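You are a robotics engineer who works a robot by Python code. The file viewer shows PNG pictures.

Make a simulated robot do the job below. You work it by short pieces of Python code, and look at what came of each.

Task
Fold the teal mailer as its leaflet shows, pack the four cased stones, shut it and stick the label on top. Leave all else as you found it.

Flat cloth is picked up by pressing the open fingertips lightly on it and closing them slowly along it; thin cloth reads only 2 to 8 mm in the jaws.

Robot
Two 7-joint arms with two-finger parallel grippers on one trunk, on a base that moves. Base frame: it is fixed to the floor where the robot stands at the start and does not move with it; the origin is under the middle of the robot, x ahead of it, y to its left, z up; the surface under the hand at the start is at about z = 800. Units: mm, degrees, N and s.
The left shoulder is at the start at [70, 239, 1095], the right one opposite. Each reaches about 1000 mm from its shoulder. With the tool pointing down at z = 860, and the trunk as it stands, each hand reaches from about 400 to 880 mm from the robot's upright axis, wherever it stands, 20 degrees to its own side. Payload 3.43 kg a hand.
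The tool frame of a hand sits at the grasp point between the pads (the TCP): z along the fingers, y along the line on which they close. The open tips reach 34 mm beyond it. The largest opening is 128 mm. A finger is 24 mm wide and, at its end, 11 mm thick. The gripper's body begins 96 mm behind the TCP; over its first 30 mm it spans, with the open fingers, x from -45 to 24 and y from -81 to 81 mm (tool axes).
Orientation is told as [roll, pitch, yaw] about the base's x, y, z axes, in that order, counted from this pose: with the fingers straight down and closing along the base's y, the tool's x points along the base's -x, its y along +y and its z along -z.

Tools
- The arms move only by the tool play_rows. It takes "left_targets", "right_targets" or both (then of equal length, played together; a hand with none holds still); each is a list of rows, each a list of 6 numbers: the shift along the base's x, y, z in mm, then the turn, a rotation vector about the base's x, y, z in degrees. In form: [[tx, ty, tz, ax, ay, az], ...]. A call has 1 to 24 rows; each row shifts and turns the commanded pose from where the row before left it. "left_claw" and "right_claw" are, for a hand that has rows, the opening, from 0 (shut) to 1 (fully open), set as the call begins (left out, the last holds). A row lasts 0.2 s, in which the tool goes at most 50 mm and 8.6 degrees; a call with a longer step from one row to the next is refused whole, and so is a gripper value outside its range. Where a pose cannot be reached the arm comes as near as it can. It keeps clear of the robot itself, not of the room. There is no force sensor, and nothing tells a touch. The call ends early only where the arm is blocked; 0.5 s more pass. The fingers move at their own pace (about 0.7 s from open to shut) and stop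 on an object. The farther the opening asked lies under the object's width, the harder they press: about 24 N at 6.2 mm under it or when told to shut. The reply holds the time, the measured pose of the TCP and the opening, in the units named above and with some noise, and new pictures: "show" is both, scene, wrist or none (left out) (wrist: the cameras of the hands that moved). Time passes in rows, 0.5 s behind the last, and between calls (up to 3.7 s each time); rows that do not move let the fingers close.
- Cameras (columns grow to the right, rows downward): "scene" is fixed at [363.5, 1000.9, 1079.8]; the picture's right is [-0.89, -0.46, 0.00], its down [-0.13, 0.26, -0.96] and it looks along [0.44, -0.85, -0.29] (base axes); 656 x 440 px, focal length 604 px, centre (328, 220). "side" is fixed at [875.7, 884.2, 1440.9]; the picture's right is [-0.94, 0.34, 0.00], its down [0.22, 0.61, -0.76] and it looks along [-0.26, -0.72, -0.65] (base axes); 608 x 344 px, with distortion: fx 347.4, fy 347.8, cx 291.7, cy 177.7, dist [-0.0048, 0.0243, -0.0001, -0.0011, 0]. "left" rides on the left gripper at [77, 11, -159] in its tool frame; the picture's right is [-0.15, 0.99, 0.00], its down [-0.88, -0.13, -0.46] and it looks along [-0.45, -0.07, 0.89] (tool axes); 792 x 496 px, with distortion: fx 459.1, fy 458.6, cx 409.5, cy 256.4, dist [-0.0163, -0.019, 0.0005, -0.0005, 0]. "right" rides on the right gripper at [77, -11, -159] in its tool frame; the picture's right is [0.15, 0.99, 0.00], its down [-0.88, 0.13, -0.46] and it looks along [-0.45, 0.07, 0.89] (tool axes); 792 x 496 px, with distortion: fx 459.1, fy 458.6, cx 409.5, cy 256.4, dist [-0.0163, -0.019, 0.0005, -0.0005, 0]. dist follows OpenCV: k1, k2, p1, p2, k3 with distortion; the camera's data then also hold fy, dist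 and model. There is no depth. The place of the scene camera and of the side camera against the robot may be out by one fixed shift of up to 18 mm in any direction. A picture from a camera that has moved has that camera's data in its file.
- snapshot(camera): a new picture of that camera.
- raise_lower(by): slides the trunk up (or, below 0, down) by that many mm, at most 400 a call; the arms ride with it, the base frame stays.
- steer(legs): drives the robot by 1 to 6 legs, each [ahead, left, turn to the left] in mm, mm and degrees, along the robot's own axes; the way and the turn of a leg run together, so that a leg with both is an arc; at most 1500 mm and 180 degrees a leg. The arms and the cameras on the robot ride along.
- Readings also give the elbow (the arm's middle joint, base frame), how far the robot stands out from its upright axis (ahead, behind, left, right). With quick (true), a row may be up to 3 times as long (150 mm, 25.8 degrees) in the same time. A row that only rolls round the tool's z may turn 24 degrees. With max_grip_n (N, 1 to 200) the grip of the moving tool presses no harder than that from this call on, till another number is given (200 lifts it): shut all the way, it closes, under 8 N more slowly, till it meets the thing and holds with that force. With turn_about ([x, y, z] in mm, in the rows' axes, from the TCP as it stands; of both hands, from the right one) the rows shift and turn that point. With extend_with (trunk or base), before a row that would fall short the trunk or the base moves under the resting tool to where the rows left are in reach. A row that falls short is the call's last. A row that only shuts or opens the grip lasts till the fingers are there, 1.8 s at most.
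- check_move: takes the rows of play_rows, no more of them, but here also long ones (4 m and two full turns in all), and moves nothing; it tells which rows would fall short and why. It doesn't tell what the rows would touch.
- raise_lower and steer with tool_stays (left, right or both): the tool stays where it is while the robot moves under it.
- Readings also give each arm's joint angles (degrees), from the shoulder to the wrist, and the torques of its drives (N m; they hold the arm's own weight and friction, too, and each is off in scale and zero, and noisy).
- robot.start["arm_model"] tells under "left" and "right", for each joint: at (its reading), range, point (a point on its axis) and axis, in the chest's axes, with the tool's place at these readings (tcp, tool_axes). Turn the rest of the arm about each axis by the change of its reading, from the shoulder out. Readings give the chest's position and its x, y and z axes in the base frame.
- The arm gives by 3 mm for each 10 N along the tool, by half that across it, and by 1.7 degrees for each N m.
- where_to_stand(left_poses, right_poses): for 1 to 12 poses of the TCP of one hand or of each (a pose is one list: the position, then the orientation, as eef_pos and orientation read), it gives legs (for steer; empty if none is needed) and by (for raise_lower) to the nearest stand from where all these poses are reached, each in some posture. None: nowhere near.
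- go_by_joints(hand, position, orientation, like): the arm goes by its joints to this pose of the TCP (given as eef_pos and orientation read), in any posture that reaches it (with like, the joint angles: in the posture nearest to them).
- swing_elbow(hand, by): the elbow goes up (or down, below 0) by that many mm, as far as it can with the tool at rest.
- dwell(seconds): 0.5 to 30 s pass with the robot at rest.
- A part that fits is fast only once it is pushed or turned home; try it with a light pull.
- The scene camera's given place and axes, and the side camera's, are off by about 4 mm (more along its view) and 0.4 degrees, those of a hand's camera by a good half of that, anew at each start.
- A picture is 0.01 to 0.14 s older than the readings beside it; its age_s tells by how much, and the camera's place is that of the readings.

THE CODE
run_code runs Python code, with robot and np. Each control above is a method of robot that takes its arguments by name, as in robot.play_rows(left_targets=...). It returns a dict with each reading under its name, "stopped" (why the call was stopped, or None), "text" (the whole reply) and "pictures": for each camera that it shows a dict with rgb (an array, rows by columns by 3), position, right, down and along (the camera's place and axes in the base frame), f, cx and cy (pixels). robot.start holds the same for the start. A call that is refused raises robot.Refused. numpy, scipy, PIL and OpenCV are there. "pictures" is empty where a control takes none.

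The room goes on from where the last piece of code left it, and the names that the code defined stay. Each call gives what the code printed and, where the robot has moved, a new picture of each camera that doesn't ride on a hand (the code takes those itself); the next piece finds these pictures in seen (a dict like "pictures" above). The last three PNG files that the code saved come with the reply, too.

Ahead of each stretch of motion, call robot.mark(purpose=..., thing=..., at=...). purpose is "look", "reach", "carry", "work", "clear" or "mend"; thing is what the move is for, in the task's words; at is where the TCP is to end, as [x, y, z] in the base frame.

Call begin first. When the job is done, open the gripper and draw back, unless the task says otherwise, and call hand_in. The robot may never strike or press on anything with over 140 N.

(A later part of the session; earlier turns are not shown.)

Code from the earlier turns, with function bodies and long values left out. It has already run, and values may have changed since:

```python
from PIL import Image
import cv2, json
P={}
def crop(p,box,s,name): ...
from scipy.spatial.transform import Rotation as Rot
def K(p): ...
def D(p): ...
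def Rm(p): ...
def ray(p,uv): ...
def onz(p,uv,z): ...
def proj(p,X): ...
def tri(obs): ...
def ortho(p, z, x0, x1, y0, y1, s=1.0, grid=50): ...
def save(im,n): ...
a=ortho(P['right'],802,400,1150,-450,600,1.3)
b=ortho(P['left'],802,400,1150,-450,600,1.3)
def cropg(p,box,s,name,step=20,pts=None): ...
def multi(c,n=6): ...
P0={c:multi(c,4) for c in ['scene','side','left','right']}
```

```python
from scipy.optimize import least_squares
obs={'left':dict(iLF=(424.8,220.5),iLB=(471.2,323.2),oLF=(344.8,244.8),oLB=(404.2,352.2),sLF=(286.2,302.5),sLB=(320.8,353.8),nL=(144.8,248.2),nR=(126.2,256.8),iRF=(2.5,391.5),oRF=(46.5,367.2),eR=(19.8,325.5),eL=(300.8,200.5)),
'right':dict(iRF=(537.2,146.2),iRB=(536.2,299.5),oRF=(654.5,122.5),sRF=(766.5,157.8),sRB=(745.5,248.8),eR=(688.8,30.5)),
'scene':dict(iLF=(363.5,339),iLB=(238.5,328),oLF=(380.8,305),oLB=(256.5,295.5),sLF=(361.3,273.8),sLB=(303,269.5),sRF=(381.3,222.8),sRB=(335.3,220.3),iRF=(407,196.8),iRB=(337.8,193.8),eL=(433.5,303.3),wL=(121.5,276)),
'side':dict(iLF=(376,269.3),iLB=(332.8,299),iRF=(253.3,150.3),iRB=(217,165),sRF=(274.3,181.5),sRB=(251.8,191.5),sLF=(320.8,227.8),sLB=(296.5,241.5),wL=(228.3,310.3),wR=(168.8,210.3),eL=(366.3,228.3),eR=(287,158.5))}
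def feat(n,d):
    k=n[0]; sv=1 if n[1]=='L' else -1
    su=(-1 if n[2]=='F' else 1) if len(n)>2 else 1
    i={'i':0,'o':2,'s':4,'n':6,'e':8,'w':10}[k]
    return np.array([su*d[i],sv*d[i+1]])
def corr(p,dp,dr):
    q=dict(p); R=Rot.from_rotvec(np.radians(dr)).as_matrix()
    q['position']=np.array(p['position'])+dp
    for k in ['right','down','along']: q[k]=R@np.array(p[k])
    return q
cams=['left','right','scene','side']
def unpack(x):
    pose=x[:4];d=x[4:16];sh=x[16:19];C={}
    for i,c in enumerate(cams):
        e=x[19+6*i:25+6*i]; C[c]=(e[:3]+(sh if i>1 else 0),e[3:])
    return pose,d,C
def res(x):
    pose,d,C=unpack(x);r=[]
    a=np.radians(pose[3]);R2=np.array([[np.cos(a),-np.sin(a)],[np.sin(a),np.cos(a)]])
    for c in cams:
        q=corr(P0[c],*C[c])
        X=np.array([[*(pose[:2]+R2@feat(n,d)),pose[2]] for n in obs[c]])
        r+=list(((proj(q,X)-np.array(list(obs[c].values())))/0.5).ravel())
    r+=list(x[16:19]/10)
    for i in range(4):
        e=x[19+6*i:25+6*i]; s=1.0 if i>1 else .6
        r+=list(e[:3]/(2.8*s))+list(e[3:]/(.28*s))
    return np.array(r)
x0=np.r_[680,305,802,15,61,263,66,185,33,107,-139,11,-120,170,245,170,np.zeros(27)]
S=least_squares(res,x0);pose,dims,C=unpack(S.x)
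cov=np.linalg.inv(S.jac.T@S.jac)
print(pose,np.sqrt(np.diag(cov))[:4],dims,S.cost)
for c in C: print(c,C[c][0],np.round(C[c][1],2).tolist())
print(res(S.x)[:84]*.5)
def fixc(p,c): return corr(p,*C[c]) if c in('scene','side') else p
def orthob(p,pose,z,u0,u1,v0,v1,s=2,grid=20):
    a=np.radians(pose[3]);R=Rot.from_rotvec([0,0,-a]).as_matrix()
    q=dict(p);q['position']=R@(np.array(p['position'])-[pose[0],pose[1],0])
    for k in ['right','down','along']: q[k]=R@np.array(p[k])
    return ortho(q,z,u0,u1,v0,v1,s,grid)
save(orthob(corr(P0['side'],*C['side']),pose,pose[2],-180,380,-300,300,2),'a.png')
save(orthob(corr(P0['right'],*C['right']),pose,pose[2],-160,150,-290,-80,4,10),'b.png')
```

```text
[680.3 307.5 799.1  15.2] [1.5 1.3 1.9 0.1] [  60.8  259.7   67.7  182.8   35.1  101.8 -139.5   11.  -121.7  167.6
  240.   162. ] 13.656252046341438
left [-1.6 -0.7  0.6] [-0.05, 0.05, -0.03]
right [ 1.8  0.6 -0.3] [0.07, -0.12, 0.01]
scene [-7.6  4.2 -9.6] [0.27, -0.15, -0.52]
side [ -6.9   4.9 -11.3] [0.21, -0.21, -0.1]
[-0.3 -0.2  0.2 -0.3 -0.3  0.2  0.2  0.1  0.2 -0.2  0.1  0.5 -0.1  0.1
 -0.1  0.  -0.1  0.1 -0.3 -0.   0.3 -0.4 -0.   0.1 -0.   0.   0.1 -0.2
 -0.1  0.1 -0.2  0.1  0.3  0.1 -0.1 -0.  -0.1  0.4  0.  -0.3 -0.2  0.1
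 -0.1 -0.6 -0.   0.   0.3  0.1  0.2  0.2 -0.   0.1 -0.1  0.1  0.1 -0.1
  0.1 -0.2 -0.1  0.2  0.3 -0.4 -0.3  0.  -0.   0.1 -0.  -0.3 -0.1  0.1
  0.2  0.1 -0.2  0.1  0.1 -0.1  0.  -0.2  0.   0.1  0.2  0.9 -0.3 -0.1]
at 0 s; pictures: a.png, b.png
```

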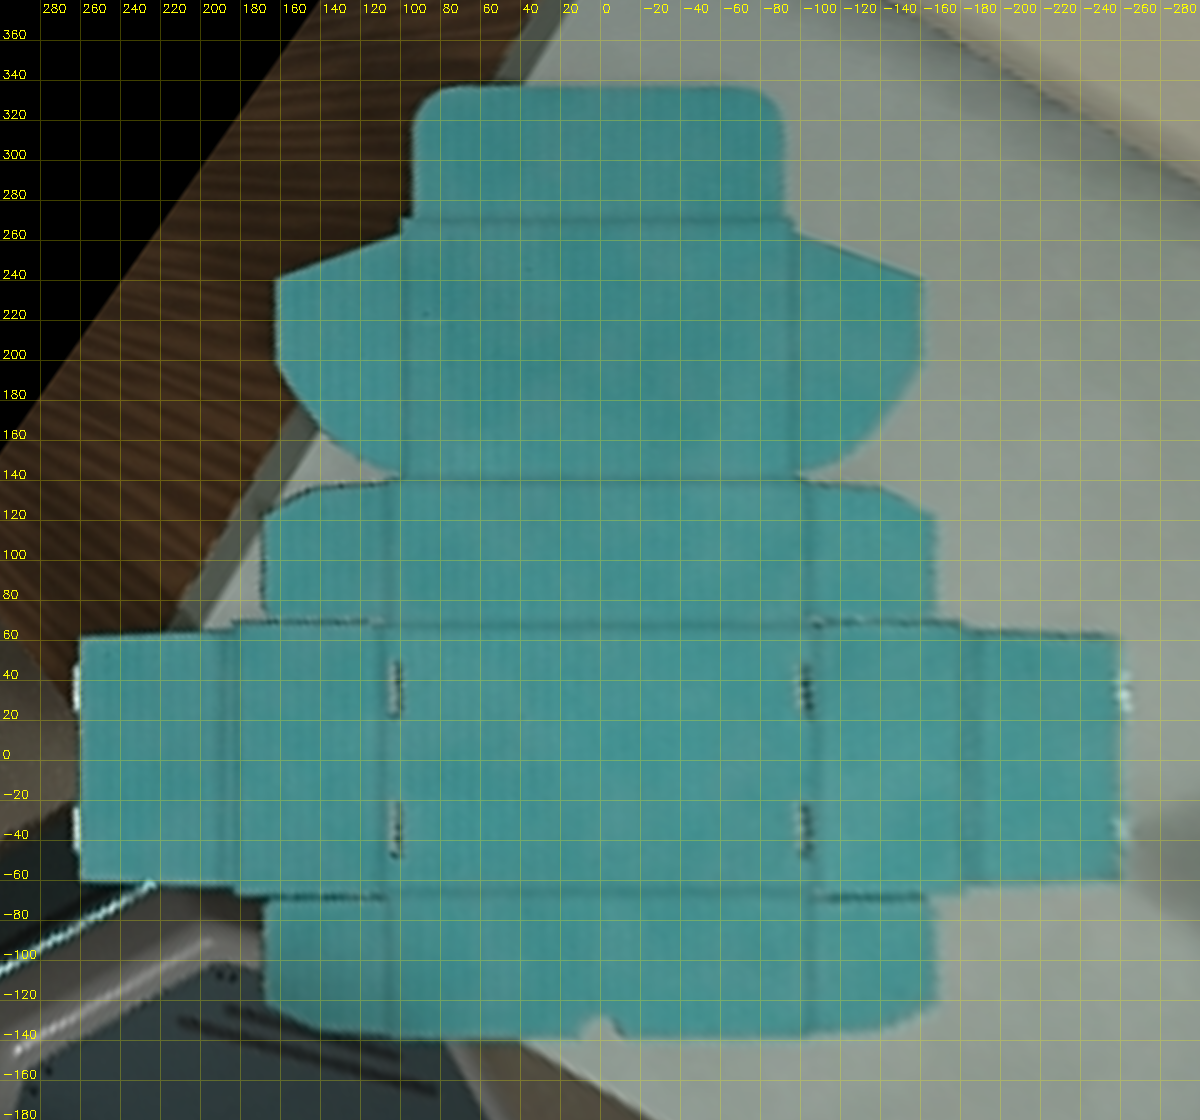

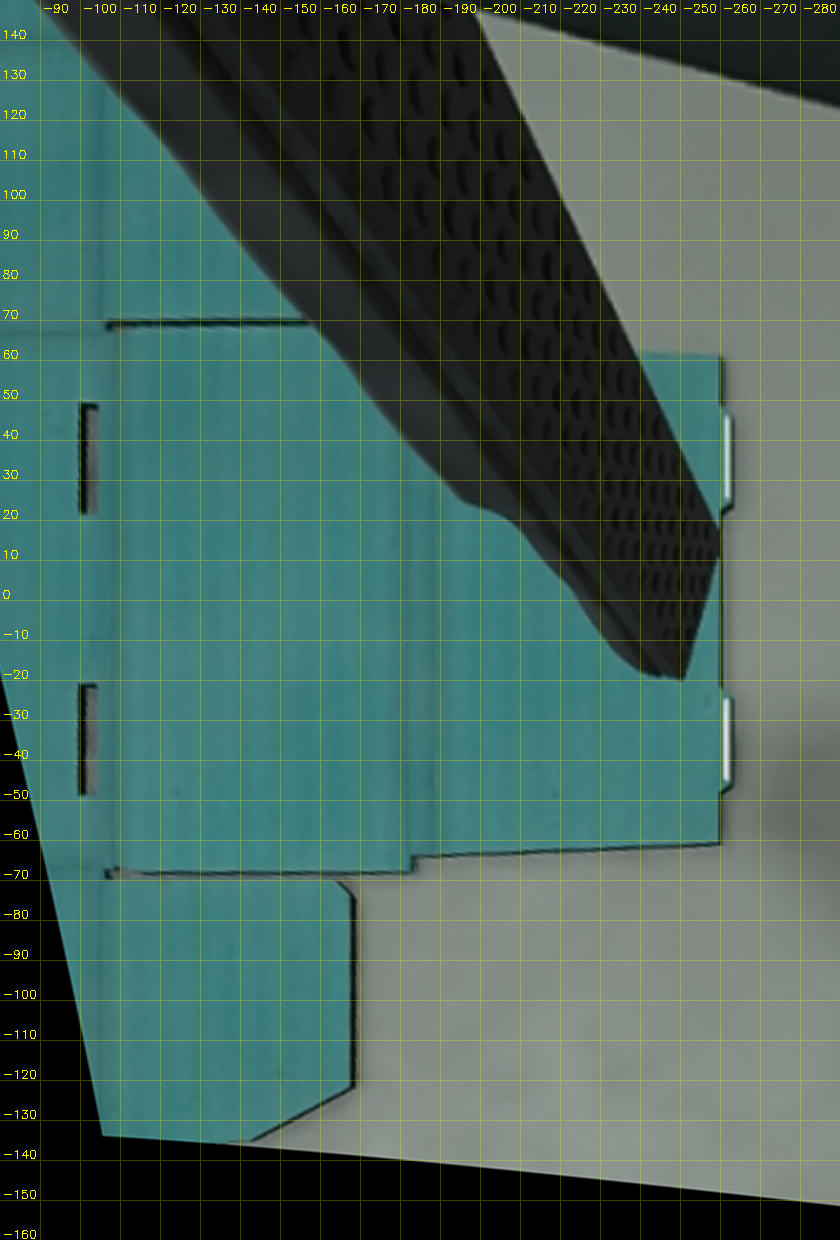

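```python
Sd=fixc(P0['side'],'side');Sc=fixc(P0['scene'],'scene')
TL=tri([(Sd,(143.7,66.3)),(Sc,(307.8,38))]);BL=tri([(Sd,(217,145.8)),(Sc,(367,182.5)),(P0['right'],(427,267))])
print(TL,BL)
BR=onz(Sd,(226,85),800);print(BR)
for n,uv in dict(backleft=(92,293),frontright=(308.5,79.5),front1=(326,145),front2=(338,190),left1=(300,281),left2=(158,290)).items(): print(n,onz(Sd,uv,798))
print('corner FL',onz(Sc,(324,355),798), 'FR',onz(Sc,(632,170),798),'BL',onz(Sc,(64,222),798))
def Rori(o):
    return Rot.from_euler('xyz',o,degrees=True).as_matrix()@np.diag([-1,1,-1.])
def oriR(R): return Rot.from_matrix(R@np.diag([-1,1,-1.])).as_euler('xyz',degrees=True)
r=robot.start
print(Rori(r['right_orientation']))
print(robot.check_move(right_targets=[[-120,-70,130,0,-35,0]])['text'])
```

```text
(array([ 934.4,  -57.1, 1061.5]), [0.6, 0.6]) (array([789.2, -18.1, 800.8]), [0.5, 1.0, 1.4])
[ 677.9 -423.4  800. ]
backleft [1118.7  396.3  798. ]
frontright [ 346.2 -360.6  798. ]
front1 [468.5  89.7 798. ]
front2 [522.8 289.5 798. ]
left1 [716.7 513.6 798. ]
left2 [994.3 434.8 798. ]
corner FL [574.3 581.8 798. ] FR [ 346.2 -367.9  798. ] BL [1110.1  402.6  798. ]
[[-1. -0.  0.]
 [-0.  1. -0.]
 [-0. -0. -1.]]
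every row is in reach
at 0 s; pictures: scene, side
```

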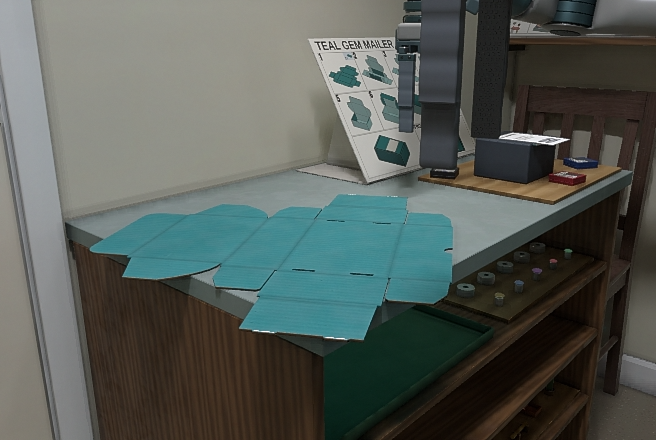

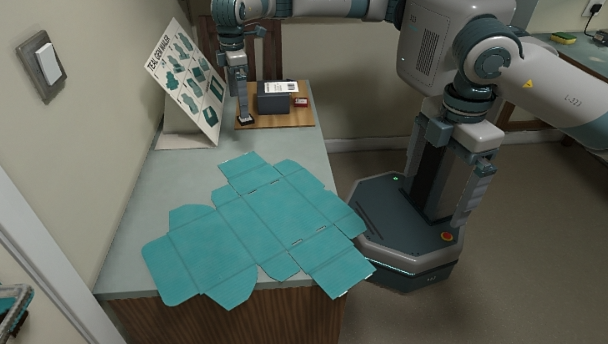

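```python
from scipy.spatial.transform import Slerp
H=['left','right']
ST=dict(robot.start)
CMD={h:(np.array(ST[h+'_eef_pos'],float),Rori(ST[h+'_orientation'])) for h in H}
def rv(v): return Rot.from_rotvec(np.radians(np.array(v,float))).as_matrix()
def Rz(a): return rv([0,0,a])
def ang(A,B): return np.degrees(Rot.from_matrix(A@B.T).magnitude())
def meas(h): return np.array(ST[h+'_eef_pos'],float),Rori(ST[h+'_orientation'])
def upd(r,sync=False):
    global ST
    ST={**ST,**{k:v for k,v in r.items() if k!='pictures'}}
    if sync:
        for h in H: CMD[h]=meas(h)
    return r
def rep():
    for h in H:
        p,R=meas(h)
        print(h,p,np.array(ST[h+'_orientation']),'open',ST[h+'_opening'],'err',p-CMD[h][0],round(ang(R,CMD[h][1]),1),'q',np.round(ST[h+'_joint angles']).astype(int).tolist())
def cost(a,b,v,w): return max(np.linalg.norm(b[0]-a[0])/v,ang(a[1],b[1])/w)
def resample(start,wps,v=45,w=8,n=None,ease=True):
    P_=[start]+list(wps); c=np.r_[0,np.cumsum([cost(P_[i],P_[i+1],v,w)+1e-9 for i in range(len(wps))])]
    T=c[-1]
    if n is None: n=max(1,int(np.ceil(T+(1.0 if ease and T>1.5 else 0)-1e-6)))
    sp=np.ones(n)
    if ease and n>2: sp[0]=.5;sp[-1]=.5
    s=np.cumsum(sp)/sp.sum()*T; s[-1]=T
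    sl=Slerp(c,Rot.from_matrix([q[1] for q in P_]));pp=np.array([q[0] for q in P_])
    return [(np.array([np.interp(t,c,pp[:,k]) for k in range(3)]),sl(min(t,T)).as_matrix()) for t in s]
def torows(start,ps):
    rows=[];a=start
    for b in ps:
        rows.append([float(x) for x in np.r_[b[0]-a[0],np.degrees(Rot.from_matrix(b[1]@a[1].T).as_rotvec())]]);a=b
    return rows
def play(L=None,R=None,lc=None,rc=None,show=None,quiet=False,**kw):
    ps={'left':L,'right':R};ps={h:list(p) for h,p in ps.items() if p is not None}
    n=max(len(p) for p in ps.values())
    for h in ps: ps[h]+= [ps[h][-1] if ps[h] else CMD[h]]*(n-len(ps[h]))
    k=int(np.ceil(n/24));cuts=np.linspace(0,n,k+1).round().astype(int)
    for i in range(k):
        a=dict(kw)
        for h in ps:
            a[h+'_targets']=torows(CMD[h],ps[h][cuts[i]:cuts[i+1]])
            c=lc if h=='left' else rc
            if c is not None and i==0: a[h+'_claw']=float(np.clip(c/128,0,1))
        if show and i==k-1: a['show']=show
        r=upd(robot.play_rows(**a))
        for h in ps: CMD[h]=ps[h][cuts[i+1]-1]
        if r['stopped']:
            print('STOPPED',r['stopped'],r['text'][:600]);rep()
            for h in ps: CMD[h]=meas(h)
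            raise RuntimeError('stopped')
    if not quiet: rep()
    return r
def path(h,wps,**k): return resample(CMD[h],wps,**k)
def chk(L=None,R=None):
    a={}
    for h,p in (('left',L),('right',R)):
        if p is not None:
            st=max(1,int(np.ceil(len(p)/24)));q=p[::-1][::st][::-1]
            a[h+'_targets']=torows(CMD[h],q)
    print(robot.check_move(**a)['text'])
def mark(pu,th,at): robot.mark(purpose=pu,thing=th,at=[float(x) for x in at])
camT={}
for h in H:
    p,R=CMD[h];q=P0[h];camT[h]=(R.T@(q['position']-p),Rm(q)@R)
def vcam(h,p,R):
    M=camT[h][1]@R.T
    return {**P0[h],'position':p+R@camT[h][0],'right':M[0],'down':M[1],'along':M[2]}
TR=TL[0]+BR-BL[0]
LF=np.array([TL[0],TR,BR,BL[0]])
for p,o in [((560,-160,1100),(0,-40,-25)),((540,-140,1120),(0,-40,-28)),((600,-160,1130),(0,-30,-25)),((560,-150,1160),(0,-32,-25))]:
    print(p,o,proj(vcam('right',np.array(p,float),Rori(o)),LF).round().tolist())
```

```text
(560, -160, 1100) (0, -40, -25) [[619.0, 360.0], [235.0, 329.0], [237.0, 53.0], [649.0, 63.0]]
(540, -140, 1120) (0, -40, -28) [[617.0, 345.0], [255.0, 321.0], [251.0, 65.0], [637.0, 60.0]]
(600, -160, 1130) (0, -30, -25) [[619.0, 369.0], [205.0, 347.0], [223.0, 68.0], [621.0, 71.0]]
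(560, -150, 1160) (0, -32, -25) [[603.0, 346.0], [231.0, 325.0], [244.0, 70.0], [610.0, 74.0]]
at 0 s; pictures: none, as the robot has not moved
```

```python
T=(np.array([540,-140,1120.]),Rori((0,-41,-24)))
pr=path('right',[T]);chk(R=pr)
mark('look','leaflet',T[0]);play(R=pr)
p=multi('right',4);PL=p
save(p['rgb'],'a.png')
Hm=cv2.getPerspectiveTransform(proj(p,LF).astype('f4'),np.array([[40,40],[1440,40],[1440,1040],[40,1040]],'f4'))
save(cv2.warpPerspective(p['rgb'],Hm,(1480,1080),flags=cv2.INTER_CUBIC),'b.png')
```

```text
every row is in reach
left [ 472.4  542.3 1020.9] [-0.1  0.1  0. ] open 127.8 err [ 0.2 -0.2  0.3] 0.0 q [91, 78, -65, 104, 97, -115, 28]
right [ 538.3 -141.6 1118.3] [  0.2 -41.  -24.2] open 127.9 err [-1.7 -1.6 -1.7] 0.2 q [128, 29, -97, 126, -93, 100, -64]
at 3 s; pictures: scene, side, a.png, b.png
```

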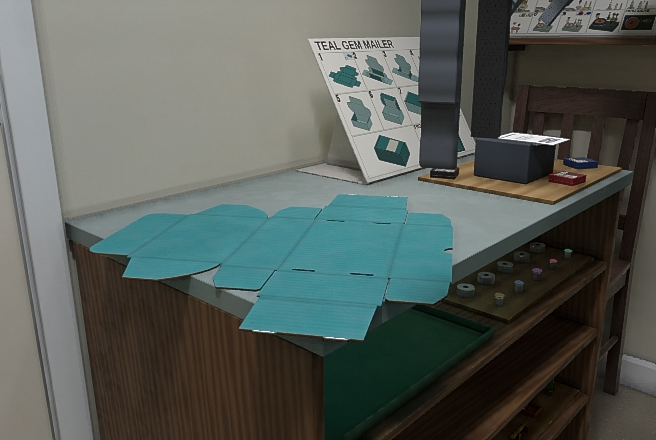

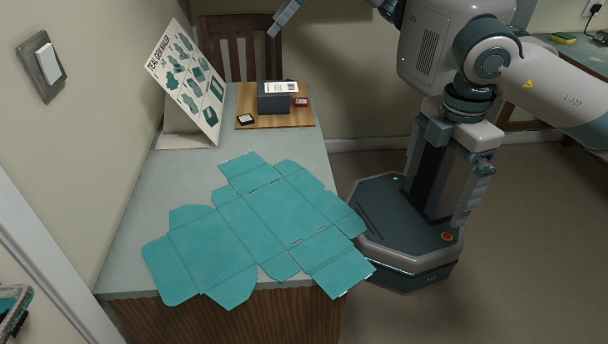

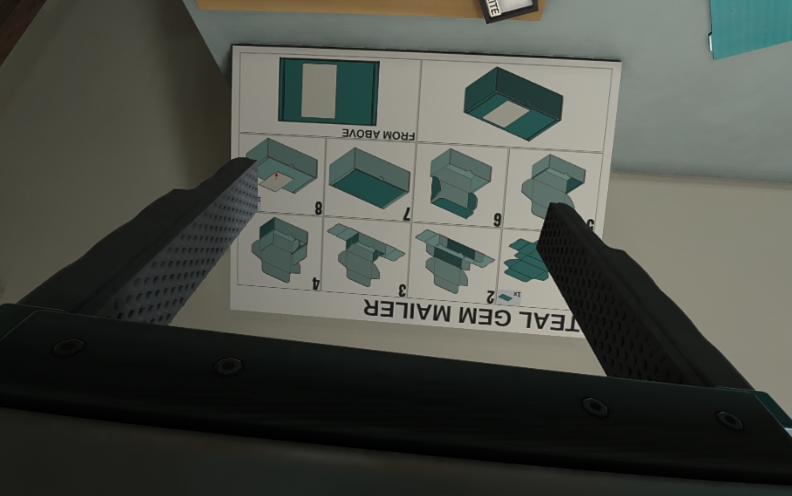

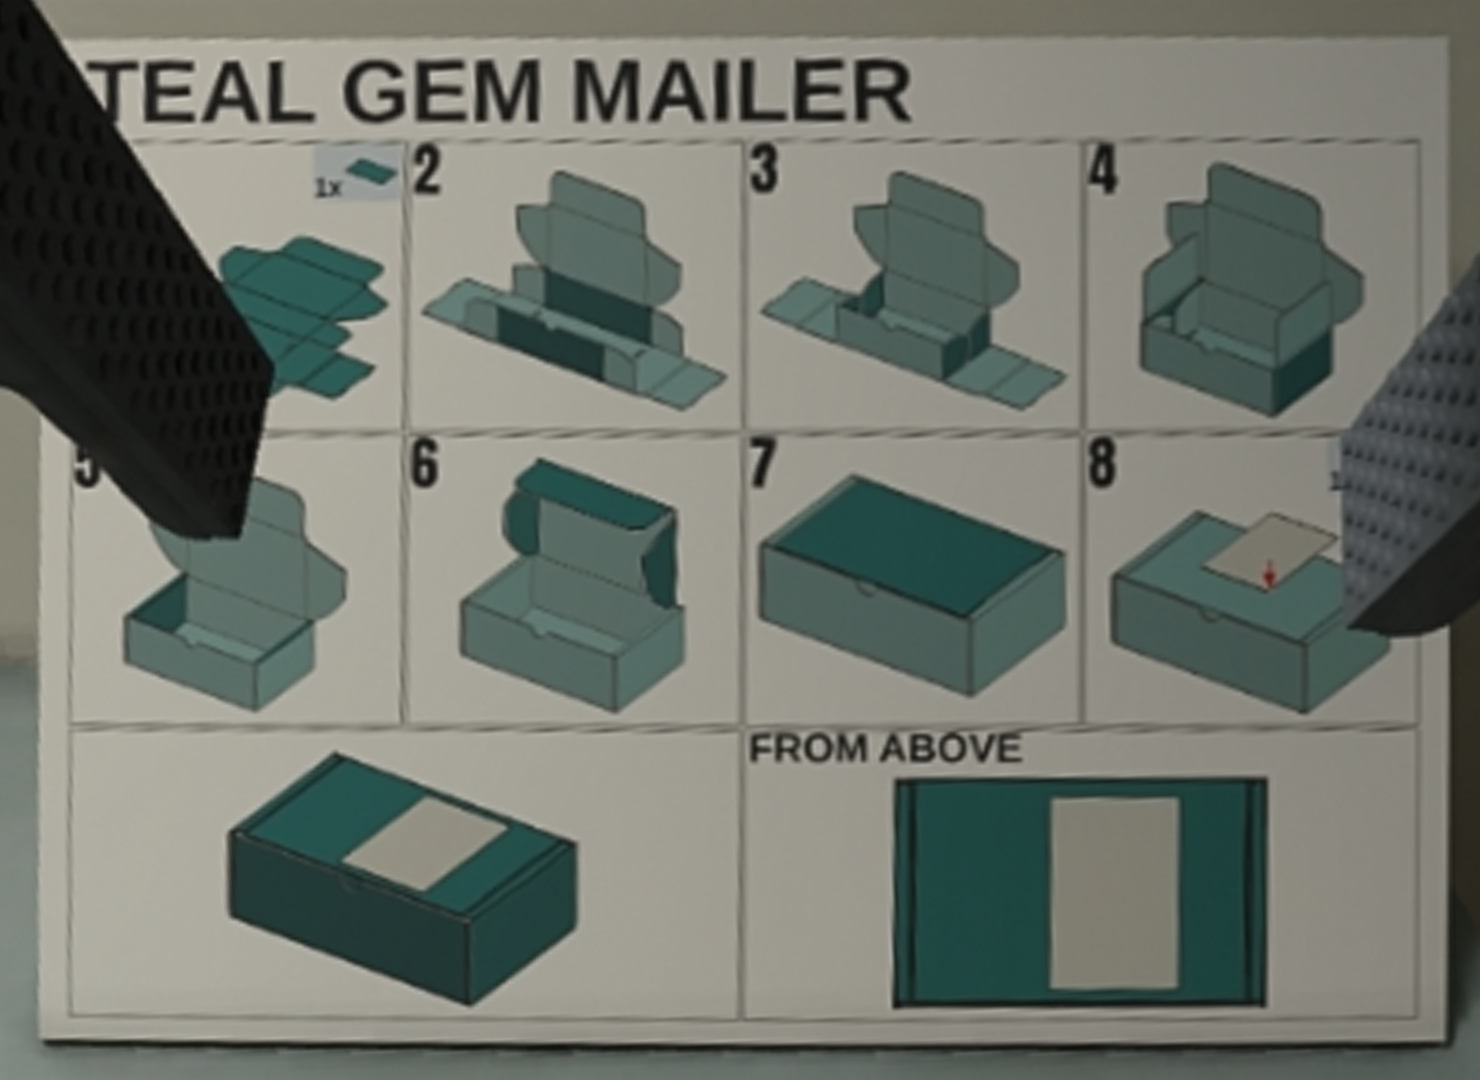

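```python
AM=robot.start['arm_model']
def skew(a): return np.array([[0,-a[2],a[1]],[a[2],0,-a[0]],[-a[1],a[0],0]])
AMn={h:dict(at=np.array(AM[h]['at']),rg=np.array(AM[h]['range']),pt=np.array(AM[h]['point']),ax=np.array([np.array(a)/np.linalg.norm(a) for a in AM[h]['axis']]),tcp=np.array(AM[h]['tcp']),R=np.array(AM[h]['tool_axes']).T) for h in H}
def fk(h,q,ch):
    m=AMn[h];R=ch[1].copy();t=ch[0].copy();pts=[];axs=[]
    for i in range(7):
        pts.append(R@m['pt'][i]+t);axs.append(R@m['ax'][i])
        a=np.radians(q[i]-m['at'][i]);Kk=skew(m['ax'][i]);Ri=np.eye(3)+np.sin(a)*Kk+(1-np.cos(a))*Kk@Kk
        t=t+R@(m['pt'][i]-Ri@m['pt'][i]);R=R@Ri
    return R@m['tcp']+t,R@m['R'],np.array(pts),np.array(axs)
def chest(): return np.array(ST['chest position'],float),np.array(ST['chest axes'],float).T
def ik(h,T,q,ch,it=25,null=0.15):
    m=AMn[h];q=np.array(q,float);lo,hi=m['rg'].T;mid=(lo+hi)/2;half=(hi-lo)/2
    for k in range(it):
        p,R,pts,axs=fk(h,q,ch)
        e=np.r_[(T[0]-p)/250,Rot.from_matrix(T[1]@R.T).as_rotvec()]
        J=np.vstack([np.cross(axs,p-pts).T/250,axs.T])
        s=(q-mid)/half;w=1/(1+30*np.abs(s)**20)
        Jp=(J*w).T@np.linalg.inv((J*w)@J.T+1e-3*np.eye(6))
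        dq=Jp@e
        if k<it-6: dq+=(np.eye(7)-Jp@J)@(-null*s**5)
        dq*=min(1,0.3/(np.abs(dq).max()+1e-9))
        q=np.clip(q+np.degrees(dq),lo,hi)
    p,R,pts,axs=fk(h,q,ch)
    return q,np.linalg.norm(T[0]-p),ang(T[1],R),pts
print(fk('right',ST['right_joint angles'],chest())[0])
ZT=797.5
BOX=[np.array([680.3,307.5,ZT]),Rz(15.2)]
def B(p,R=None):
    P_=BOX[0]+BOX[1]@np.array(p,float)
    return P_ if R is None else (P_,BOX[1]@R)
def Bi(X): return BOX[1].T@(np.array(X,float)-BOX[0])
def tool(d,x):
    d=np.array(d,float);d/=np.linalg.norm(d);x=np.array(x,float);x=x-d*(x@d);x/=np.linalg.norm(x)
    return np.stack([x,np.cross(d,x),d],1)
DOWN=tool((0,0,-1),(-1,0,0))
def about(T,c,axis,a):
    Q=rv(np.array(axis,float)*a);c=np.array(c,float);return (c+Q@(T[0]-c),Q@T[1])
def sim(h,wps,q,ch,start,verbose=False):
    out=[]
    for T in wps:
        worst=0
        for t in resample(start,[T],v=60,w=15,ease=False):
            q,ep,er,pts=ik(h,t,q,ch,it=10);worst=max(worst,ep+er*3)
        start=T;m=AMn[h];marg=min((q-m['rg'][:,0]).min(),(m['rg'][:,1]-q).min())
        out.append((round(worst),round(marg)))
        if verbose: print(np.round(q).astype(int),round(worst),'elbow',pts[3],'wrist',pts[5])
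    return out,q
A0=(np.array([-126,138,1.]),tool((1,0,0),(0,-1,0)))
A1=about(A0,(-67,0,1),(0,1,0),90);A2=about(A0,(-67,0,1),(0,1,0),125);A3=about(A1,(-67,105,0),(0,0,1),-125)
Apre=(A0[0]+[-60,0,0],A0[1])
B0=(np.array([215,150,1.]),tool((0,-1,0),(-1,0,0)));B1=about(B0,(67,0,1),(0,1,0),-120)
C0=(np.array([80,170,50.]),tool((0.3,-1,-1),(-1,0,0)));C1=(np.array([20,100,50.]),C0[1])
D0=(np.array([-45,250,1.]),tool((0,-1,0),(-1,0,0)));D1=about(D0,(0,108,1),(1,0,0),90)
seqL=[B(*T) for T in [Apre,A0,A1,A2,A1,A3,(np.array([0,300,150.]),tool((0,-1,-1),(-1,0,0))),B0,B1,C0,C1,D0,D1]]
Hd=(np.array([0,-70,30.]),tool((0.45,0.35,-1),(-1,0,0)))
mir=lambda T:(T[0]*[1,-1,1],np.diag([1,-1,1])@T[1]@np.diag([1,-1,1]))
seqR=[B(*T) for T in [Hd,mir(C0),mir(C1),mir((np.array([0,250,60.]),tool((0,-1,-.5),(-1,0,0)))),mir(D1)]]
for sx,sy,hd,dz in [(70,260,0,0),(70,260,15,0),(40,150,15,0),(100,380,0,0),(70,260,0,100),(100,380,-15,0),(40,260,5,100)]:
    ch=(np.array([sx+4,sy,1093.7+dz]),Rz(hd));o=[]
    for h,sq in (('left',seqL),('right',seqR)):
        q=np.array(ST[h+'_joint angles']);s=fk(h,q,ch)[:2];o.append(sim(h,sq,q,ch,s)[0])
    print((sx,sy,hd,dz),o[0],'\n    ',o[1])
```

```text
[ 534.3 -143.4 1120.6]
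(70, 260, 0, 0) [(255, 7), (0, 10), (343, 0), (347, 0), (184, 0), (229, 0), (94, 18), (0, 5), (119, 0), (76, 6), (1, 0), (48, 0), (190, 0)] 
     [(0, 36), (0, 13), (0, 29), (0, 4), (0, 20)]
(70, 260, 15, 0) [(221, 12), (0, 16), (439, 0), (504, 0), (515, 0), (448, 0), (518, 5), (52, 0), (95, 0), (56, 0), (203, 0), (91, 0), (363, 0)] 
     [(0, 24), (0, 16), (0, 32), (0, 10), (0, 17)]
(40, 150, 15, 0) [(122, 8), (0, 14), (321, 0), (334, 0), (201, 0), (251, 0), (105, 13), (92, 15), (1062, 0), (1549, 0), (1191, 0), (1116, 0), (1303, 0)] 
     [(0, 36), (0, 21), (0, 39), (0, 13), (0, 19)]
(100, 380, 0, 0) [(326, 19), (0, 19), (451, 0), (509, 0), (516, 0), (465, 0), (514, 6), (0, 4), (172, 0), (108, 0), (221, 0), (110, 0), (350, 0)] 
     [(0, 27), (0, 8), (0, 23), (4, 0), (0, 19)]
(70, 260, 0, 100) [(160, 0), (0, 2), (259, 0), (302, 0), (198, 0), (243, 0), (98, 18), (74, 0), (157, 0), (103, 6), (0, 0), (73, 0), (209, 0)] 
     [(0, 41), (0, 5), (0, 21), (24, 0), (0, 21)]
(100, 380, -15, 0) [(340, 15), (0, 14), (357, 0), (360, 0), (193, 0), (227, 0), (102, 10), (0, 0), (195, 0), (156, 6), (18, 0), (63, 0), (190, 0)] 
     [(0, 40), (1, 0), (0, 16), (46, 0), (4, 21)]
(40, 260, 5, 100) [(134, 2), (0, 6), (239, 0), (316, 0), (248, 0), (292, 0), (146, 12), (64, 17), (124, 0), (59, 3), (44, 0), (55, 0), (258, 0)] 
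     [(0, 42), (0, 3), (0, 19), (32, 0), (0, 20)]
at 3 s; pictures: none, as the robot has not moved
```

```python
def rotm(a,t):
    t=np.asarray(t,float)[...,None,None];Kk=skew(a);return np.eye(3)+np.sin(t)*Kk+(1-np.cos(t))*(Kk@Kk)
def sang(a,u,v):
    u=u-(u@a)[...,None]*a;v=v-(v@a)[...,None]*a
    return np.arctan2(np.cross(u,v)@a,(u*v).sum(-1))
def dec3(R,a,b,c):
    Rc=R@c;k=Rc@a;A=a@c-(a@b)*(b@c);Bq=a@np.cross(b,c);k=k-(a@b)*(b@c)
    ph=np.arctan2(Bq,A);d=np.arccos(np.clip(k/np.hypot(A,Bq),-1,1));out=[]
    for be in (ph+d,ph-d):
        Rb=rotm(b,be);al=sang(a,Rb@c,Rc)
        Rg=np.swapaxes(rotm(a,al)@Rb,-1,-2)@R;ga=sang(c,np.broadcast_to(b,Rc.shape),Rg@b)
        out.append(np.stack([al,be,ga],-1))
    return out
SW=np.radians(np.arange(-180,180,5.))
def allik(h,T,ch):
    m=AMn[h];ax=m['ax'];pt=m['pt'];S_=pt[1];E=pt[3];W=pt[5]
    p=ch[1].T@(T[0]-ch[0]);R=ch[1].T@T[1];Rt=R@m['R'].T
    Wt=p-Rt@(m['tcp']-W);d=np.linalg.norm(Wt-S_)
    g=np.radians(np.linspace(12,150,140)-m['at'][3]);Wg=E+rotm(ax[3],g)@(W-E);dd=np.linalg.norm(Wg-S_,axis=1)
    i0=dd.argmax()
    if d>dd.max() or d<dd.min(): return None
    t4=np.interp(d,dd[i0:][::-1],g[i0:][::-1]);R4=rotm(ax[3],t4);W4=E+R4@(W-E)
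    def fr(n,e):
        n=n/np.linalg.norm(n);e=e-n*(e@n);e/=np.linalg.norm(e);return np.stack([n,e,np.cross(n,e)],1)
    F0=fr(W4-S_,E-S_);F1=fr(Wt-S_,np.array([0.001,0,-1.]))
    Rs=rotm(F1[:,0],SW)@(F1@F0.T);Rw=np.swapaxes(Rs@R4,-1,-2)@Rt
    out=[]
    for s in dec3(Rs,*ax[:3]):
        for w in dec3(Rw,*ax[4:]):
            q=np.degrees(np.c_[s,np.full(len(SW),t4),w])+m['at'];mid=m['rg'].mean(1)
            out.append((q-mid+180)%360-180+mid)
    q=np.array(out);marg=np.minimum(q-m['rg'][:,0],m['rg'][:,1]-q).min(-1)
    el=ch[0]+(S_+Rs@(E-S_))@ch[1].T
    return q,marg,el
def summ(h,T,ch):
    r=allik(h,T,ch)
    if r is None: return 'out'
    q,mg,el=r;s=''
    for b in range(4):
        if mg[b].max()>0:
            i=mg[b].argmax();ok=np.degrees(SW[mg[b]>0]);s+=f' b{b}[{ok.min():.0f},{ok.max():.0f}] m{mg[b,i]:.0f} {np.round(q[b,i]).astype(int).tolist()}'
    return s or 'none %.0f'%mg.max()
for h in H: print(h,summ(h,meas(h),chest()))
ch=(np.array([74,260,1093.7]),Rz(0))
for n,T in zip('Apre A0 A1 A2 A1 A3 mid B0 B1 C0 C1 D0 D1'.split(),seqL): print(n,summ('left',T,ch))
for T in seqR: print(summ('right',T,ch))
```

```text
left  b0[80,130] m16 [-31, 105, 44, 103, -74, 99, -156] b1[80,150] m30 [-13, 117, 13, 103, 116, -83, 18] b2[-180,95] m22 [139, -1, 123, 103, 40, 59, 108] b3[-165,95] m22 [139, -1, 123, 103, -140, -59, -72]
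right  b2[-165,-95] m19 [151, 20, -126, 125, -85, 71, -65] b3[-165,-95] m19 [151, 20, -126, 125, 95, -71, 115]
Apre  b2[-60,35] m7 [-38, -12, -26, 137, 93, 27, -31] b3[-60,35] m7 [-38, -12, -26, 137, -87, -27, 149]
A0  b2[-45,55] m10 [-28, -12, -22, 134, 108, 30, -44] b3[-45,55] m10 [-28, -12, -22, 134, -72, -30, 136]
A1  b2[65,140] m24 [90, 40, -90, 120, -90, 90, 5]
A2  b2[70,140] m27 [102, 30, -120, 86, -45, 85, -32] b3[70,140] m24 [102, 30, -120, 86, 135, -85, 148]
A1  b2[65,140] m24 [90, 40, -90, 120, -90, 90, 5]
A3  b2[65,145] m33 [98, 32, -101, 111, -86, 81, -122] b3[65,145] m33 [98, 32, -101, 111, 94, -81, 58]
mid  b0[100,160] m19 [-44, 107, 36, 111, -41, 49, -153] b1[100,160] m22 [-44, 107, 36, 111, 139, -49, 27] b2[-165,105] m33 [41, 68, -24, 111, -69, 79, -130] b3[-165,105] m33 [41, 68, -24, 111, 111, -79, 50]
B0  b2[-140,150] m26 [73, 32, -120, 34, 34, 79, 146] b3[-140,150] m32 [51, 26, -26, 34, 128, -83, -8]
B1  b0[140,160] m5 [-61, 142, 7, 110, 70, 69, -18] b1[140,160] m5 [-61, 142, 7, 110, -110, -69, 162] b2[-20,125] m34 [18, 23, 8, 110, -76, 78, 101] b3[-20,110] m34 [18, 23, 8, 110, 104, -78, -79]
C0  b0[125,150] m8 [-56, 139, 21, 108, 34, 12, 141] b1[125,150] m8 [-56, 139, 21, 108, -146, -12, -39] b2[-145,125] m36 [38, 44, -25, 108, -103, 76, -123] b3[-145,125] m36 [38, 44, -25, 108, 77, -76, 57]
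C1  b0[125,140] m4 [-62, 138, 34, 118, -143, 5, -41] b1[125,140] m6 [-59, 141, 29, 118, -17, -4, -165] b2[5,130] m26 [32, 30, -18, 118, -116, 89, -115] b3[5,130] m26 [32, 30, -18, 118, 64, -89, 65]
D0  b2[-5,135] m41 [58, 72, -100, 100, 16, 51, 131] b3[-5,135] m40 [0, 36, 6, 100, 124, -73, 13]
D1  b0[110,110] m0 [-65, 147, 69, 112, -72, 76, -92] b1[110,110] m0 [-65, 147, 69, 112, 108, -76, 88] b2[70,145] m32 [111, 34, -105, 112, -75, 81, -90] b3[70,145] m32 [111, 34, -105, 112, 105, -81, 90]
 b2[-145,-15] m36 [96, 29, -109, 108, -106, 47, -105] b3[-145,-15] m36 [96, 29, -109, 108, 74, -47, 75]
 b2[-140,140] m15 [59, 23, -40, 71, -92, 86, -157] b3[-120,140] m48 [74, 32, -72, 71, 112, -67, 19]
 b2[-140,-5] m30 [58, 29, -50, 91, -90, 75, -142] b3[-125,-5] m53 [74, 36, -78, 91, 107, -56, 34]
 b2[-140,145] m17 [96, 35, -130, 62, 1, 75, 155] b3[-140,145] m29 [69, 38, -68, 62, 135, -85, 2]
 b2[-150,-70] m36 [111, 22, -108, 97, -71, 79, -125] b3[-150,-70] m36 [111, 22, -108, 97, 109, -79, 55]
at 3 s; pictures: none, as the robot has not moved
```

```python
def emu(h,seq,st):
    sx,sy,hd,dz=st;cur=ST['robot x, y, heading'];Q=Rz(cur[2]-hd)
    q=[(Q@(T[0]-[sx,sy,dz])+[cur[0],cur[1],0],Q@T[1]) for T in seq]
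    return robot.check_move(**{h+'_targets':torows(CMD[h],q)})
def fork(tip,d,x): 
    R=tool(d,x);return (np.array(tip,float)-34*R[:,2],R)
def poseA(a,side,tip=(-105,138),piv=None):
    piv=30.5*max(0,1-a/90) if piv is None else piv
    c,s=np.cos(np.radians(piv)),np.sin(np.radians(piv))
    return about(fork((*tip,1),(c,-s,0),(side*s,side*c,0)),(-67,0,1),(0,1,0),a)
def poseB(a,x=-1): return about(fork((225,130,1),(0,-1,0),(x,0,0)),(67,0,1),(0,1,0),-a)
def seqs(side):
    a0=poseA(0,side);a1=poseA(90,side);e=about(a1,(-67,105,0),(0,0,1),-125)
    return [(a0[0]-70*a0[1][:,2],a0[1]),a0,poseA(45,side),a1,poseA(125,side),a1,e,(e[0]+[0,0,60],e[1]),
      fork((150,260,80),(0,-1,-1),(-1,0,0)),poseB(0),poseB(60),poseB(120)]
for st in [(70,260,0,0),(40,200,10,0),(30,150,15,0),(40,200,0,80),(20,120,0,0)]:
  for side in (-1,1):
    r=emu('left',[B(*T) for T in seqs(side)],st);print(st,side,r['text'][:420])
print(r.keys())
```

```text
(70, 260, 0, 0) -1 left hand would fall short: row 1, 2, 3, 4, 5 (row 1: joint 4 at its end (1 is at the shoulder); short by 216.0 mm and 56.0 degrees; another posture of the arm reaches the last pose; with extend_with the robot looks for a place from which the rows are in reach)
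(70, 260, 0, 0) 1 left hand would fall short: row 1, 2, 3, 4, 9, 10, 11, 12 (row 1: joint 4 at its end (1 is at the shoulder); short by 307.0 mm and 91.0 degrees; another posture of the arm reaches the last pose; with extend_with the robot looks for a place from which the rows are in reach)
(40, 200, 10, 0) -1 left hand would fall short: row 1, 2, 3, 4, 5, 10, 11 (row 1: joint 4 at its end (1 is at the shoulder); short by 156.0 mm and 38.0 degrees; another posture of the arm reaches the last pose; with extend_with the robot looks for a place from which the rows are in reach)
(40, 200, 10, 0) 1 left hand would fall short: row 1, 2, 3, 4, 9, 10, 11, 12 (row 1: joint 4 at its end (1 is at the shoulder); short by 298.0 mm and 93.0 degrees; another posture of the arm reaches the last pose; with extend_with the robot looks for a place from which the rows are in reach)
(30, 150, 15, 0) -1 left hand would fall short: row 9, 10, 11 (row 9: the arm is stretched; short by 5.0 mm and 1.0 degrees; another posture of the arm reaches the last pose; with extend_with the robot looks for a place from which the rows are in reach)
(30, 150, 15, 0) 1 left hand would fall short: row 1, 2, 3, 4, 9, 10, 11, 12 (row 1: joint 4 at its end (1 is at the shoulder); short by 284.0 mm and 92.0 degrees; another posture of the arm reaches the last pose; with extend_with the robot looks for a place from which the rows are in reach)
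(40, 200, 0, 80) -1 left hand would fall short: row 1, 2, 3, 4, 5, 6, 7, 10, 11 (row 1: joint 3, 4, 7 at its end (1 is at the shoulder); short by 125.0 mm and 33.0 degrees; another posture of the arm reaches the last pose; with extend_with the robot looks for a place from which the rows are in reach)
(40, 200, 0, 80) 1 left hand would fall short: row 1, 2, 3, 4, 9, 10, 11, 12 (row 1: joint 4 at its end (1 is at the shoulder); short by 296.0 mm and 89.0 degrees; another posture of the arm reaches the last pose; with extend_with the robot looks for a place from which the rows are in reach)
(20, 120, 0, 0) -1 left hand would fall short: row 1, 2, 3, 4, 5, 10, 11 (row 1: joint 3 at its end (1 is at the shoulder); short by 71.0 mm and 25.0 degrees; another posture of the arm reaches the last pose; with extend_with the robot looks for a place from which the rows are in reach)
(20, 120, 0, 0) 1 left hand would fall short: row 1, 2, 3, 4, 9, 10, 11, 12 (row 1: joint 4 at its end (1 is at the shoulder); short by 204.0 mm and 84.0 degrees; another posture of the arm reaches the last pose; with extend_with the robot looks for a place from which the rows are in reach)
dict_keys(['stopped', 'text', 'left hand would fall short', 'pictures'])
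at 3 s; pictures: scene, side
```

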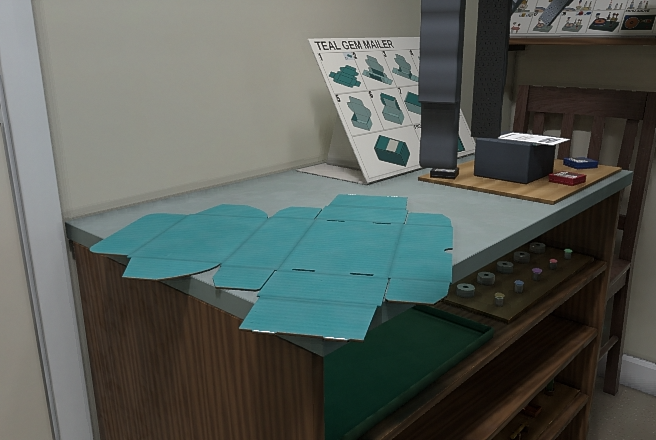

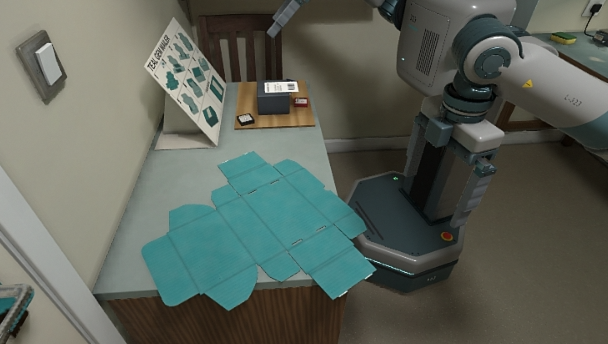

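```python
def poseA(a,p0,tip=(-105,138)):
    piv=p0*max(0,1-a/90);c,s=np.cos(np.radians(piv)),np.sin(np.radians(piv))
    return about(fork((*tip,1),(c,-s,0),(-s,-c,0)),(-67,0,1),(0,1,0),a)
def poseB(a,p0=25):
    piv=p0*max(0,1-a/60);c,s=np.cos(np.radians(piv)),np.sin(np.radians(piv))
    return about(fork((225,130,1),(s,-c,0),(-1,0,0)),(67,0,1),(0,1,0),-a)
def seqs(p0):
    a0=poseA(0,p0);a1=poseA(90,p0);e=about(a1,(-67,105,0),(0,0,1),-125)
    return [(a0[0]-60*a0[1][:,2],a0[1]),a0,poseA(30,p0),poseA(60,p0),a1,poseA(125,p0),a1,e,(e[0]+[0,0,60],e[1]),
      fork((150,230,80),(.3,-1,-1),(-1,0,0)),poseB(0),poseB(60),poseB(120)]
for st in [(30,150,15,0),(60,200,10,0),(60,200,20,0),(50,170,10,0),(70,250,15,0)]:
  for p0 in (30,55):
    sq=[B(*T) for T in seqs(p0)]
    r=emu('left',sq,st);ch=(np.array([st[0]+4,st[1],1093.7+st[3]]),Rz(st[2]))
    mg=[]
    for T in sq:
        a=allik('left',T,ch);mg.append(None if a is None else (int(a[1][2].max()),int(a[1][3].max())))
    print(st,p0,r['text'][:130],'\n   ',mg)
```

```text
(30, 150, 15, 0) 30 left hand would fall short: row 11, 12 (row 11: the arm is stretched; short by 10.0 mm and 3.0 degrees; another posture of the arm 
    [(9, 9), (14, 14), (0, 1), (13, 12), (36, 17), (16, 16), (36, 17), (25, 36), (24, 36), (17, 44), None, None, (57, 38)]
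(30, 150, 15, 0) 55 left hand would fall short: row 4, 5, 6, 7, 8, 9, 10, 11, 12 (row 4: joint 3, 5 at its end (1 is at the shoulder); short by 29.0 m 
    [(25, 25), (26, 26), (7, 7), (13, 13), (36, 17), (16, 16), (36, 17), (25, 36), (24, 36), (17, 44), None, None, (57, 38)]
(60, 200, 10, 0) 30 left hand would fall short: row 1, 2, 3, 4, 5, 6 (row 1: joint 4 at its end (1 is at the shoulder); short by 168.0 mm and 41.0 deg 
    [(3, 3), (7, 7), None, (4, 4), (32, 9), (22, 22), (32, 9), (36, 37), (34, 37), (25, 50), (34, 43), (46, 35), (46, 43)]
(60, 200, 10, 0) 55 left hand would fall short: row 1, 3, 4, 5, 6, 7, 8, 9, 10 (row 1: joint 5 at its end (1 is at the shoulder); short by 98.0 mm and 
    [(15, 15), (17, 17), (-1, -1), (3, 3), (32, 9), (22, 22), (32, 9), (36, 37), (34, 37), (25, 50), (34, 43), (46, 35), (46, 43)]
(60, 200, 20, 0) 30 left hand would fall short: row 1, 2, 3, 4 (row 1: joint 4 at its end (1 is at the shoulder); short by 178.0 mm and 36.0 degrees;  
    [(6, 6), (12, 12), (-9, 0), (11, 11), (38, 15), (18, 18), (38, 15), (31, 35), (29, 34), (20, 48), (27, 30), (34, 30), (55, 42)]
(60, 200, 20, 0) 55 left hand would fall short: row 4, 5, 6, 7, 8 (row 4: joint 3, 5 at its end (1 is at the shoulder); short by 29.0 mm and 28.0 degr 
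    [(19, 19), (22, 22), (4, 4), (10, 10), (38, 15), (18, 18), (38, 15), (31, 35), (29, 34), (20, 48), (27, 30), (34, 30), (55, 42)]
(50, 170, 10, 0) 30 left hand would fall short: row 1, 2, 3, 4, 5, 6 (row 1: joint 4 at its end (1 is at the shoulder); short by 117.0 mm and 30.0 deg 
    [(5, 5), (9, 9), (-5, -5), (5, 5), (34, 11), (20, 20), (34, 11), (32, 36), (31, 37), (20, 47), (31, 41), (39, 30), (51, 39)]
(50, 170, 10, 0) 55 left hand would fall short: row 1, 2, 3, 4, 5, 6, 7, 8, 9, 10 (row 1: joint 5 at its end (1 is at the shoulder); short by 94.0 mm  
    [(19, 19), (20, 20), (1, 1), (5, 5), (34, 11), (20, 20), (34, 11), (32, 36), (31, 37), (20, 47), (31, 41), (39, 30), (51, 39)]
(70, 250, 15, 0) 30 left hand would fall short: row 1, 2, 3, 4, 5, 6 (row 1: joint 4 at its end (1 is at the shoulder); short by 234.0 mm and 48.0 deg 
    [(3, 3), (8, 8), (-10, -4), (7, 7), (36, 8), (22, 22), (36, 8), (36, 36), (36, 36), (30, 53), (36, 38), (53, 38), (44, 44)]
(70, 250, 15, 0) 55 left hand would fall short: row 3, 4, 5 (row 3: joint 4 at its end (1 is at the shoulder); short by 7.0 mm and 7.0 degrees; anothe 
    [(13, 13), (16, 16), (-1, -1), (5, 5), (36, 8), (22, 22), (36, 8), (36, 36), (36, 36), (30, 53), (36, 38), (53, 38), (44, 44)]
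at 3 s; pictures: scene, side
```

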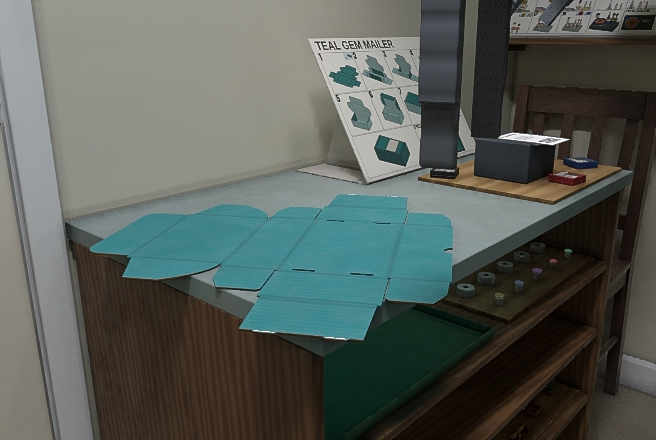

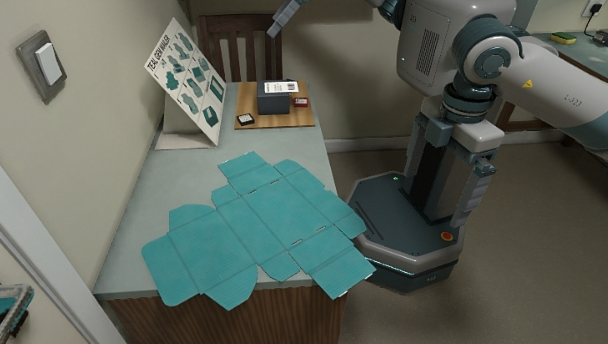

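```python
def poseA(a,p0=70,p1=5,tip=None):
    piv=np.interp(a,[0,35,90],[p0,p0-8,p1]);c,s=np.cos(np.radians(piv)),np.sin(np.radians(piv))
    if tip is None: tip=(np.interp(a,[0,35,90],[-113,-110,-92]),np.interp(a,[0,35,90],[122,122,138]))
    return about(fork((*tip,1),(c,-s,0),(-s,-c,0)),(-67,0,1),(0,1,0),a)
def seqs(p0):
    a0=poseA(0,p0);a1=poseA(90,p0);e=about(a1,(-67,105,0),(0,0,1),-125)
    return [(a0[0]-70*a0[1][:,2],a0[1]),a0,poseA(20,p0),poseA(35,p0),poseA(50,p0),poseA(70,p0),a1,poseA(125,p0),a1,e,(e[0]+[0,0,60],e[1]),
      fork((150,230,80),(.3,-1,-1),(-1,0,0)),poseB(0),poseB(60),poseB(120)]
for st in [(60,200,10,0),(60,200,20,0),(50,170,10,0),(70,250,15,0),(70,250,5,0),(60,200,10,60)]:
  for p0 in (70,85):
    sq=[B(*T) for T in seqs(p0)]
    r=emu('left',sq,st);ch=(np.array([st[0]+4,st[1],1093.7+st[3]]),Rz(st[2]))
    mg=[]
    for T in sq:
        a=allik('left',T,ch);mg.append(None if a is None else (int(a[1][2].max()),int(a[1][3].max())))
    print(st,p0,r['text'][:130],'\n   ',mg)
```

```text
(60, 200, 10, 0) 70 left hand would fall short: row 6, 7, 8, 9, 10 (row 6: joint 3, 5 at its end (1 is at the shoulder); short by 21.0 mm and 28.0 deg 
    [(25, 25), (25, 25), (17, 17), (14, 14), (6, 6), (11, 11), (31, 8), (25, 25), (31, 8), (33, 36), (31, 33), (25, 50), (34, 43), (46, 35), (46, 43)]
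(60, 200, 10, 0) 85 every row is in reach 
    [(38, 38), (36, 36), (30, 30), (26, 26), (13, 13), (12, 12), (31, 8), (25, 25), (31, 8), (33, 36), (31, 33), (25, 50), (34, 43), (46, 35), (46, 43)]
(60, 200, 20, 0) 70 left hand would fall short: row 6, 7, 8, 9, 10 (row 6: joint 3, 5 at its end (1 is at the shoulder); short by 15.0 mm and 20.0 deg 
    [(30, 30), (30, 30), (23, 23), (20, 20), (13, 13), (19, 17), (40, 15), (22, 21), (40, 15), (28, 32), (26, 32), (20, 48), (27, 30), (34, 30), (55, 42)]
(60, 200, 20, 0) 85 left hand would fall short: row 6, 7, 8 (row 6: joint 3, 5 at its end (1 is at the shoulder); short by 6.0 mm and 12.0 degrees; an 
    [(37, 42), (40, 42), (36, 36), (33, 33), (20, 20), (19, 19), (40, 15), (22, 21), (40, 15), (28, 32), (26, 32), (20, 48), (27, 30), (34, 30), (55, 42)]
(50, 170, 10, 0) 70 left hand would fall short: row 6, 7, 8, 9, 10 (row 6: joint 3, 5 at its end (1 is at the shoulder); short by 21.0 mm and 28.0 deg 
    [(29, 29), (28, 28), (21, 21), (17, 17), (10, 10), (14, 14), (33, 12), (24, 24), (33, 12), (29, 35), (28, 33), (20, 47), (31, 41), (39, 30), (51, 39)]
(50, 170, 10, 0) 85 every row is in reach 
    [(40, 40), (40, 40), (34, 34), (30, 30), (17, 17), (15, 15), (33, 12), (24, 24), (33, 12), (29, 35), (28, 33), (20, 47), (31, 41), (39, 30), (51, 39)]
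(70, 250, 15, 0) 70 left hand would fall short: row 6, 7, 8, 9, 10, 11 (row 6: joint 3, 5 at its end (1 is at the shoulder); short by 17.0 mm and 24.0 
    [(22, 22), (23, 23), (15, 15), (12, 12), (6, 6), (12, 12), (34, 10), (26, 26), (34, 10), (33, 33), (33, 33), (30, 53), (36, 38), (53, 38), (44, 44)]
(70, 250, 15, 0) 85 left hand would fall short: row 6, 7, 8, 9, 10, 11 (row 6: joint 3, 5 at its end (1 is at the shoulder); short by 11.0 mm and 17.0 
    [(35, 35), (34, 34), (28, 28), (24, 24), (12, 12), (13, 13), (34, 10), (26, 26), (34, 10), (33, 33), (33, 33), (30, 53), (36, 38), (53, 38), (44, 44)]
(70, 250, 5, 0) 70 left hand would fall short: row 1, 5, 6, 7, 8 (row 1: joint 5 at its end (1 is at the shoulder); short by 94.0 mm and 21.0 degrees 
    [(18, 18), (18, 18), (10, 10), (6, 6), (0, 0), (5, 5), (26, 2), (28, 27), (26, 2), (36, 36), (35, 35), (34, 55), (43, 48), (58, 40), (36, 36)]
(70, 250, 5, 0) 85 left hand would fall short: row 6, 7, 8, 9, 10 (row 6: joint 3, 5 at its end (1 is at the shoulder); short by 15.0 mm and 23.0 deg 
    [(30, 30), (28, 28), (22, 22), (19, 19), (6, 6), (5, 5), (26, 2), (28, 27), (26, 2), (36, 36), (35, 35), (34, 55), (43, 48), (58, 40), (36, 36)]
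(60, 200, 10, 60) 70 left hand would fall short: row 6, 7, 8, 9, 10 (row 6: joint 3, 5 at its end (1 is at the shoulder); short by 17.0 mm and 22.0 deg 
    [(33, 33), (33, 33), (24, 24), (20, 20), (11, 11), (13, 13), (32, 6), (28, 28), (32, 6), (34, 37), (33, 36), (21, 52), (35, 36), (43, 32), (51, 42)]
(60, 200, 10, 60) 85 left hand would fall short: row 6, 7, 8, 9, 10 (row 6: joint 3, 5 at its end (1 is at the shoulder); short by 11.0 mm and 16.0 deg 
    [(45, 42), (43, 43), (34, 37), (33, 33), (18, 18), (14, 14), (32, 6), (28, 28), (32, 6), (34, 37), (33, 36), (21, 52), (35, 36), (43, 32), (51, 42)]
at 3 s; pictures: scene, side
```

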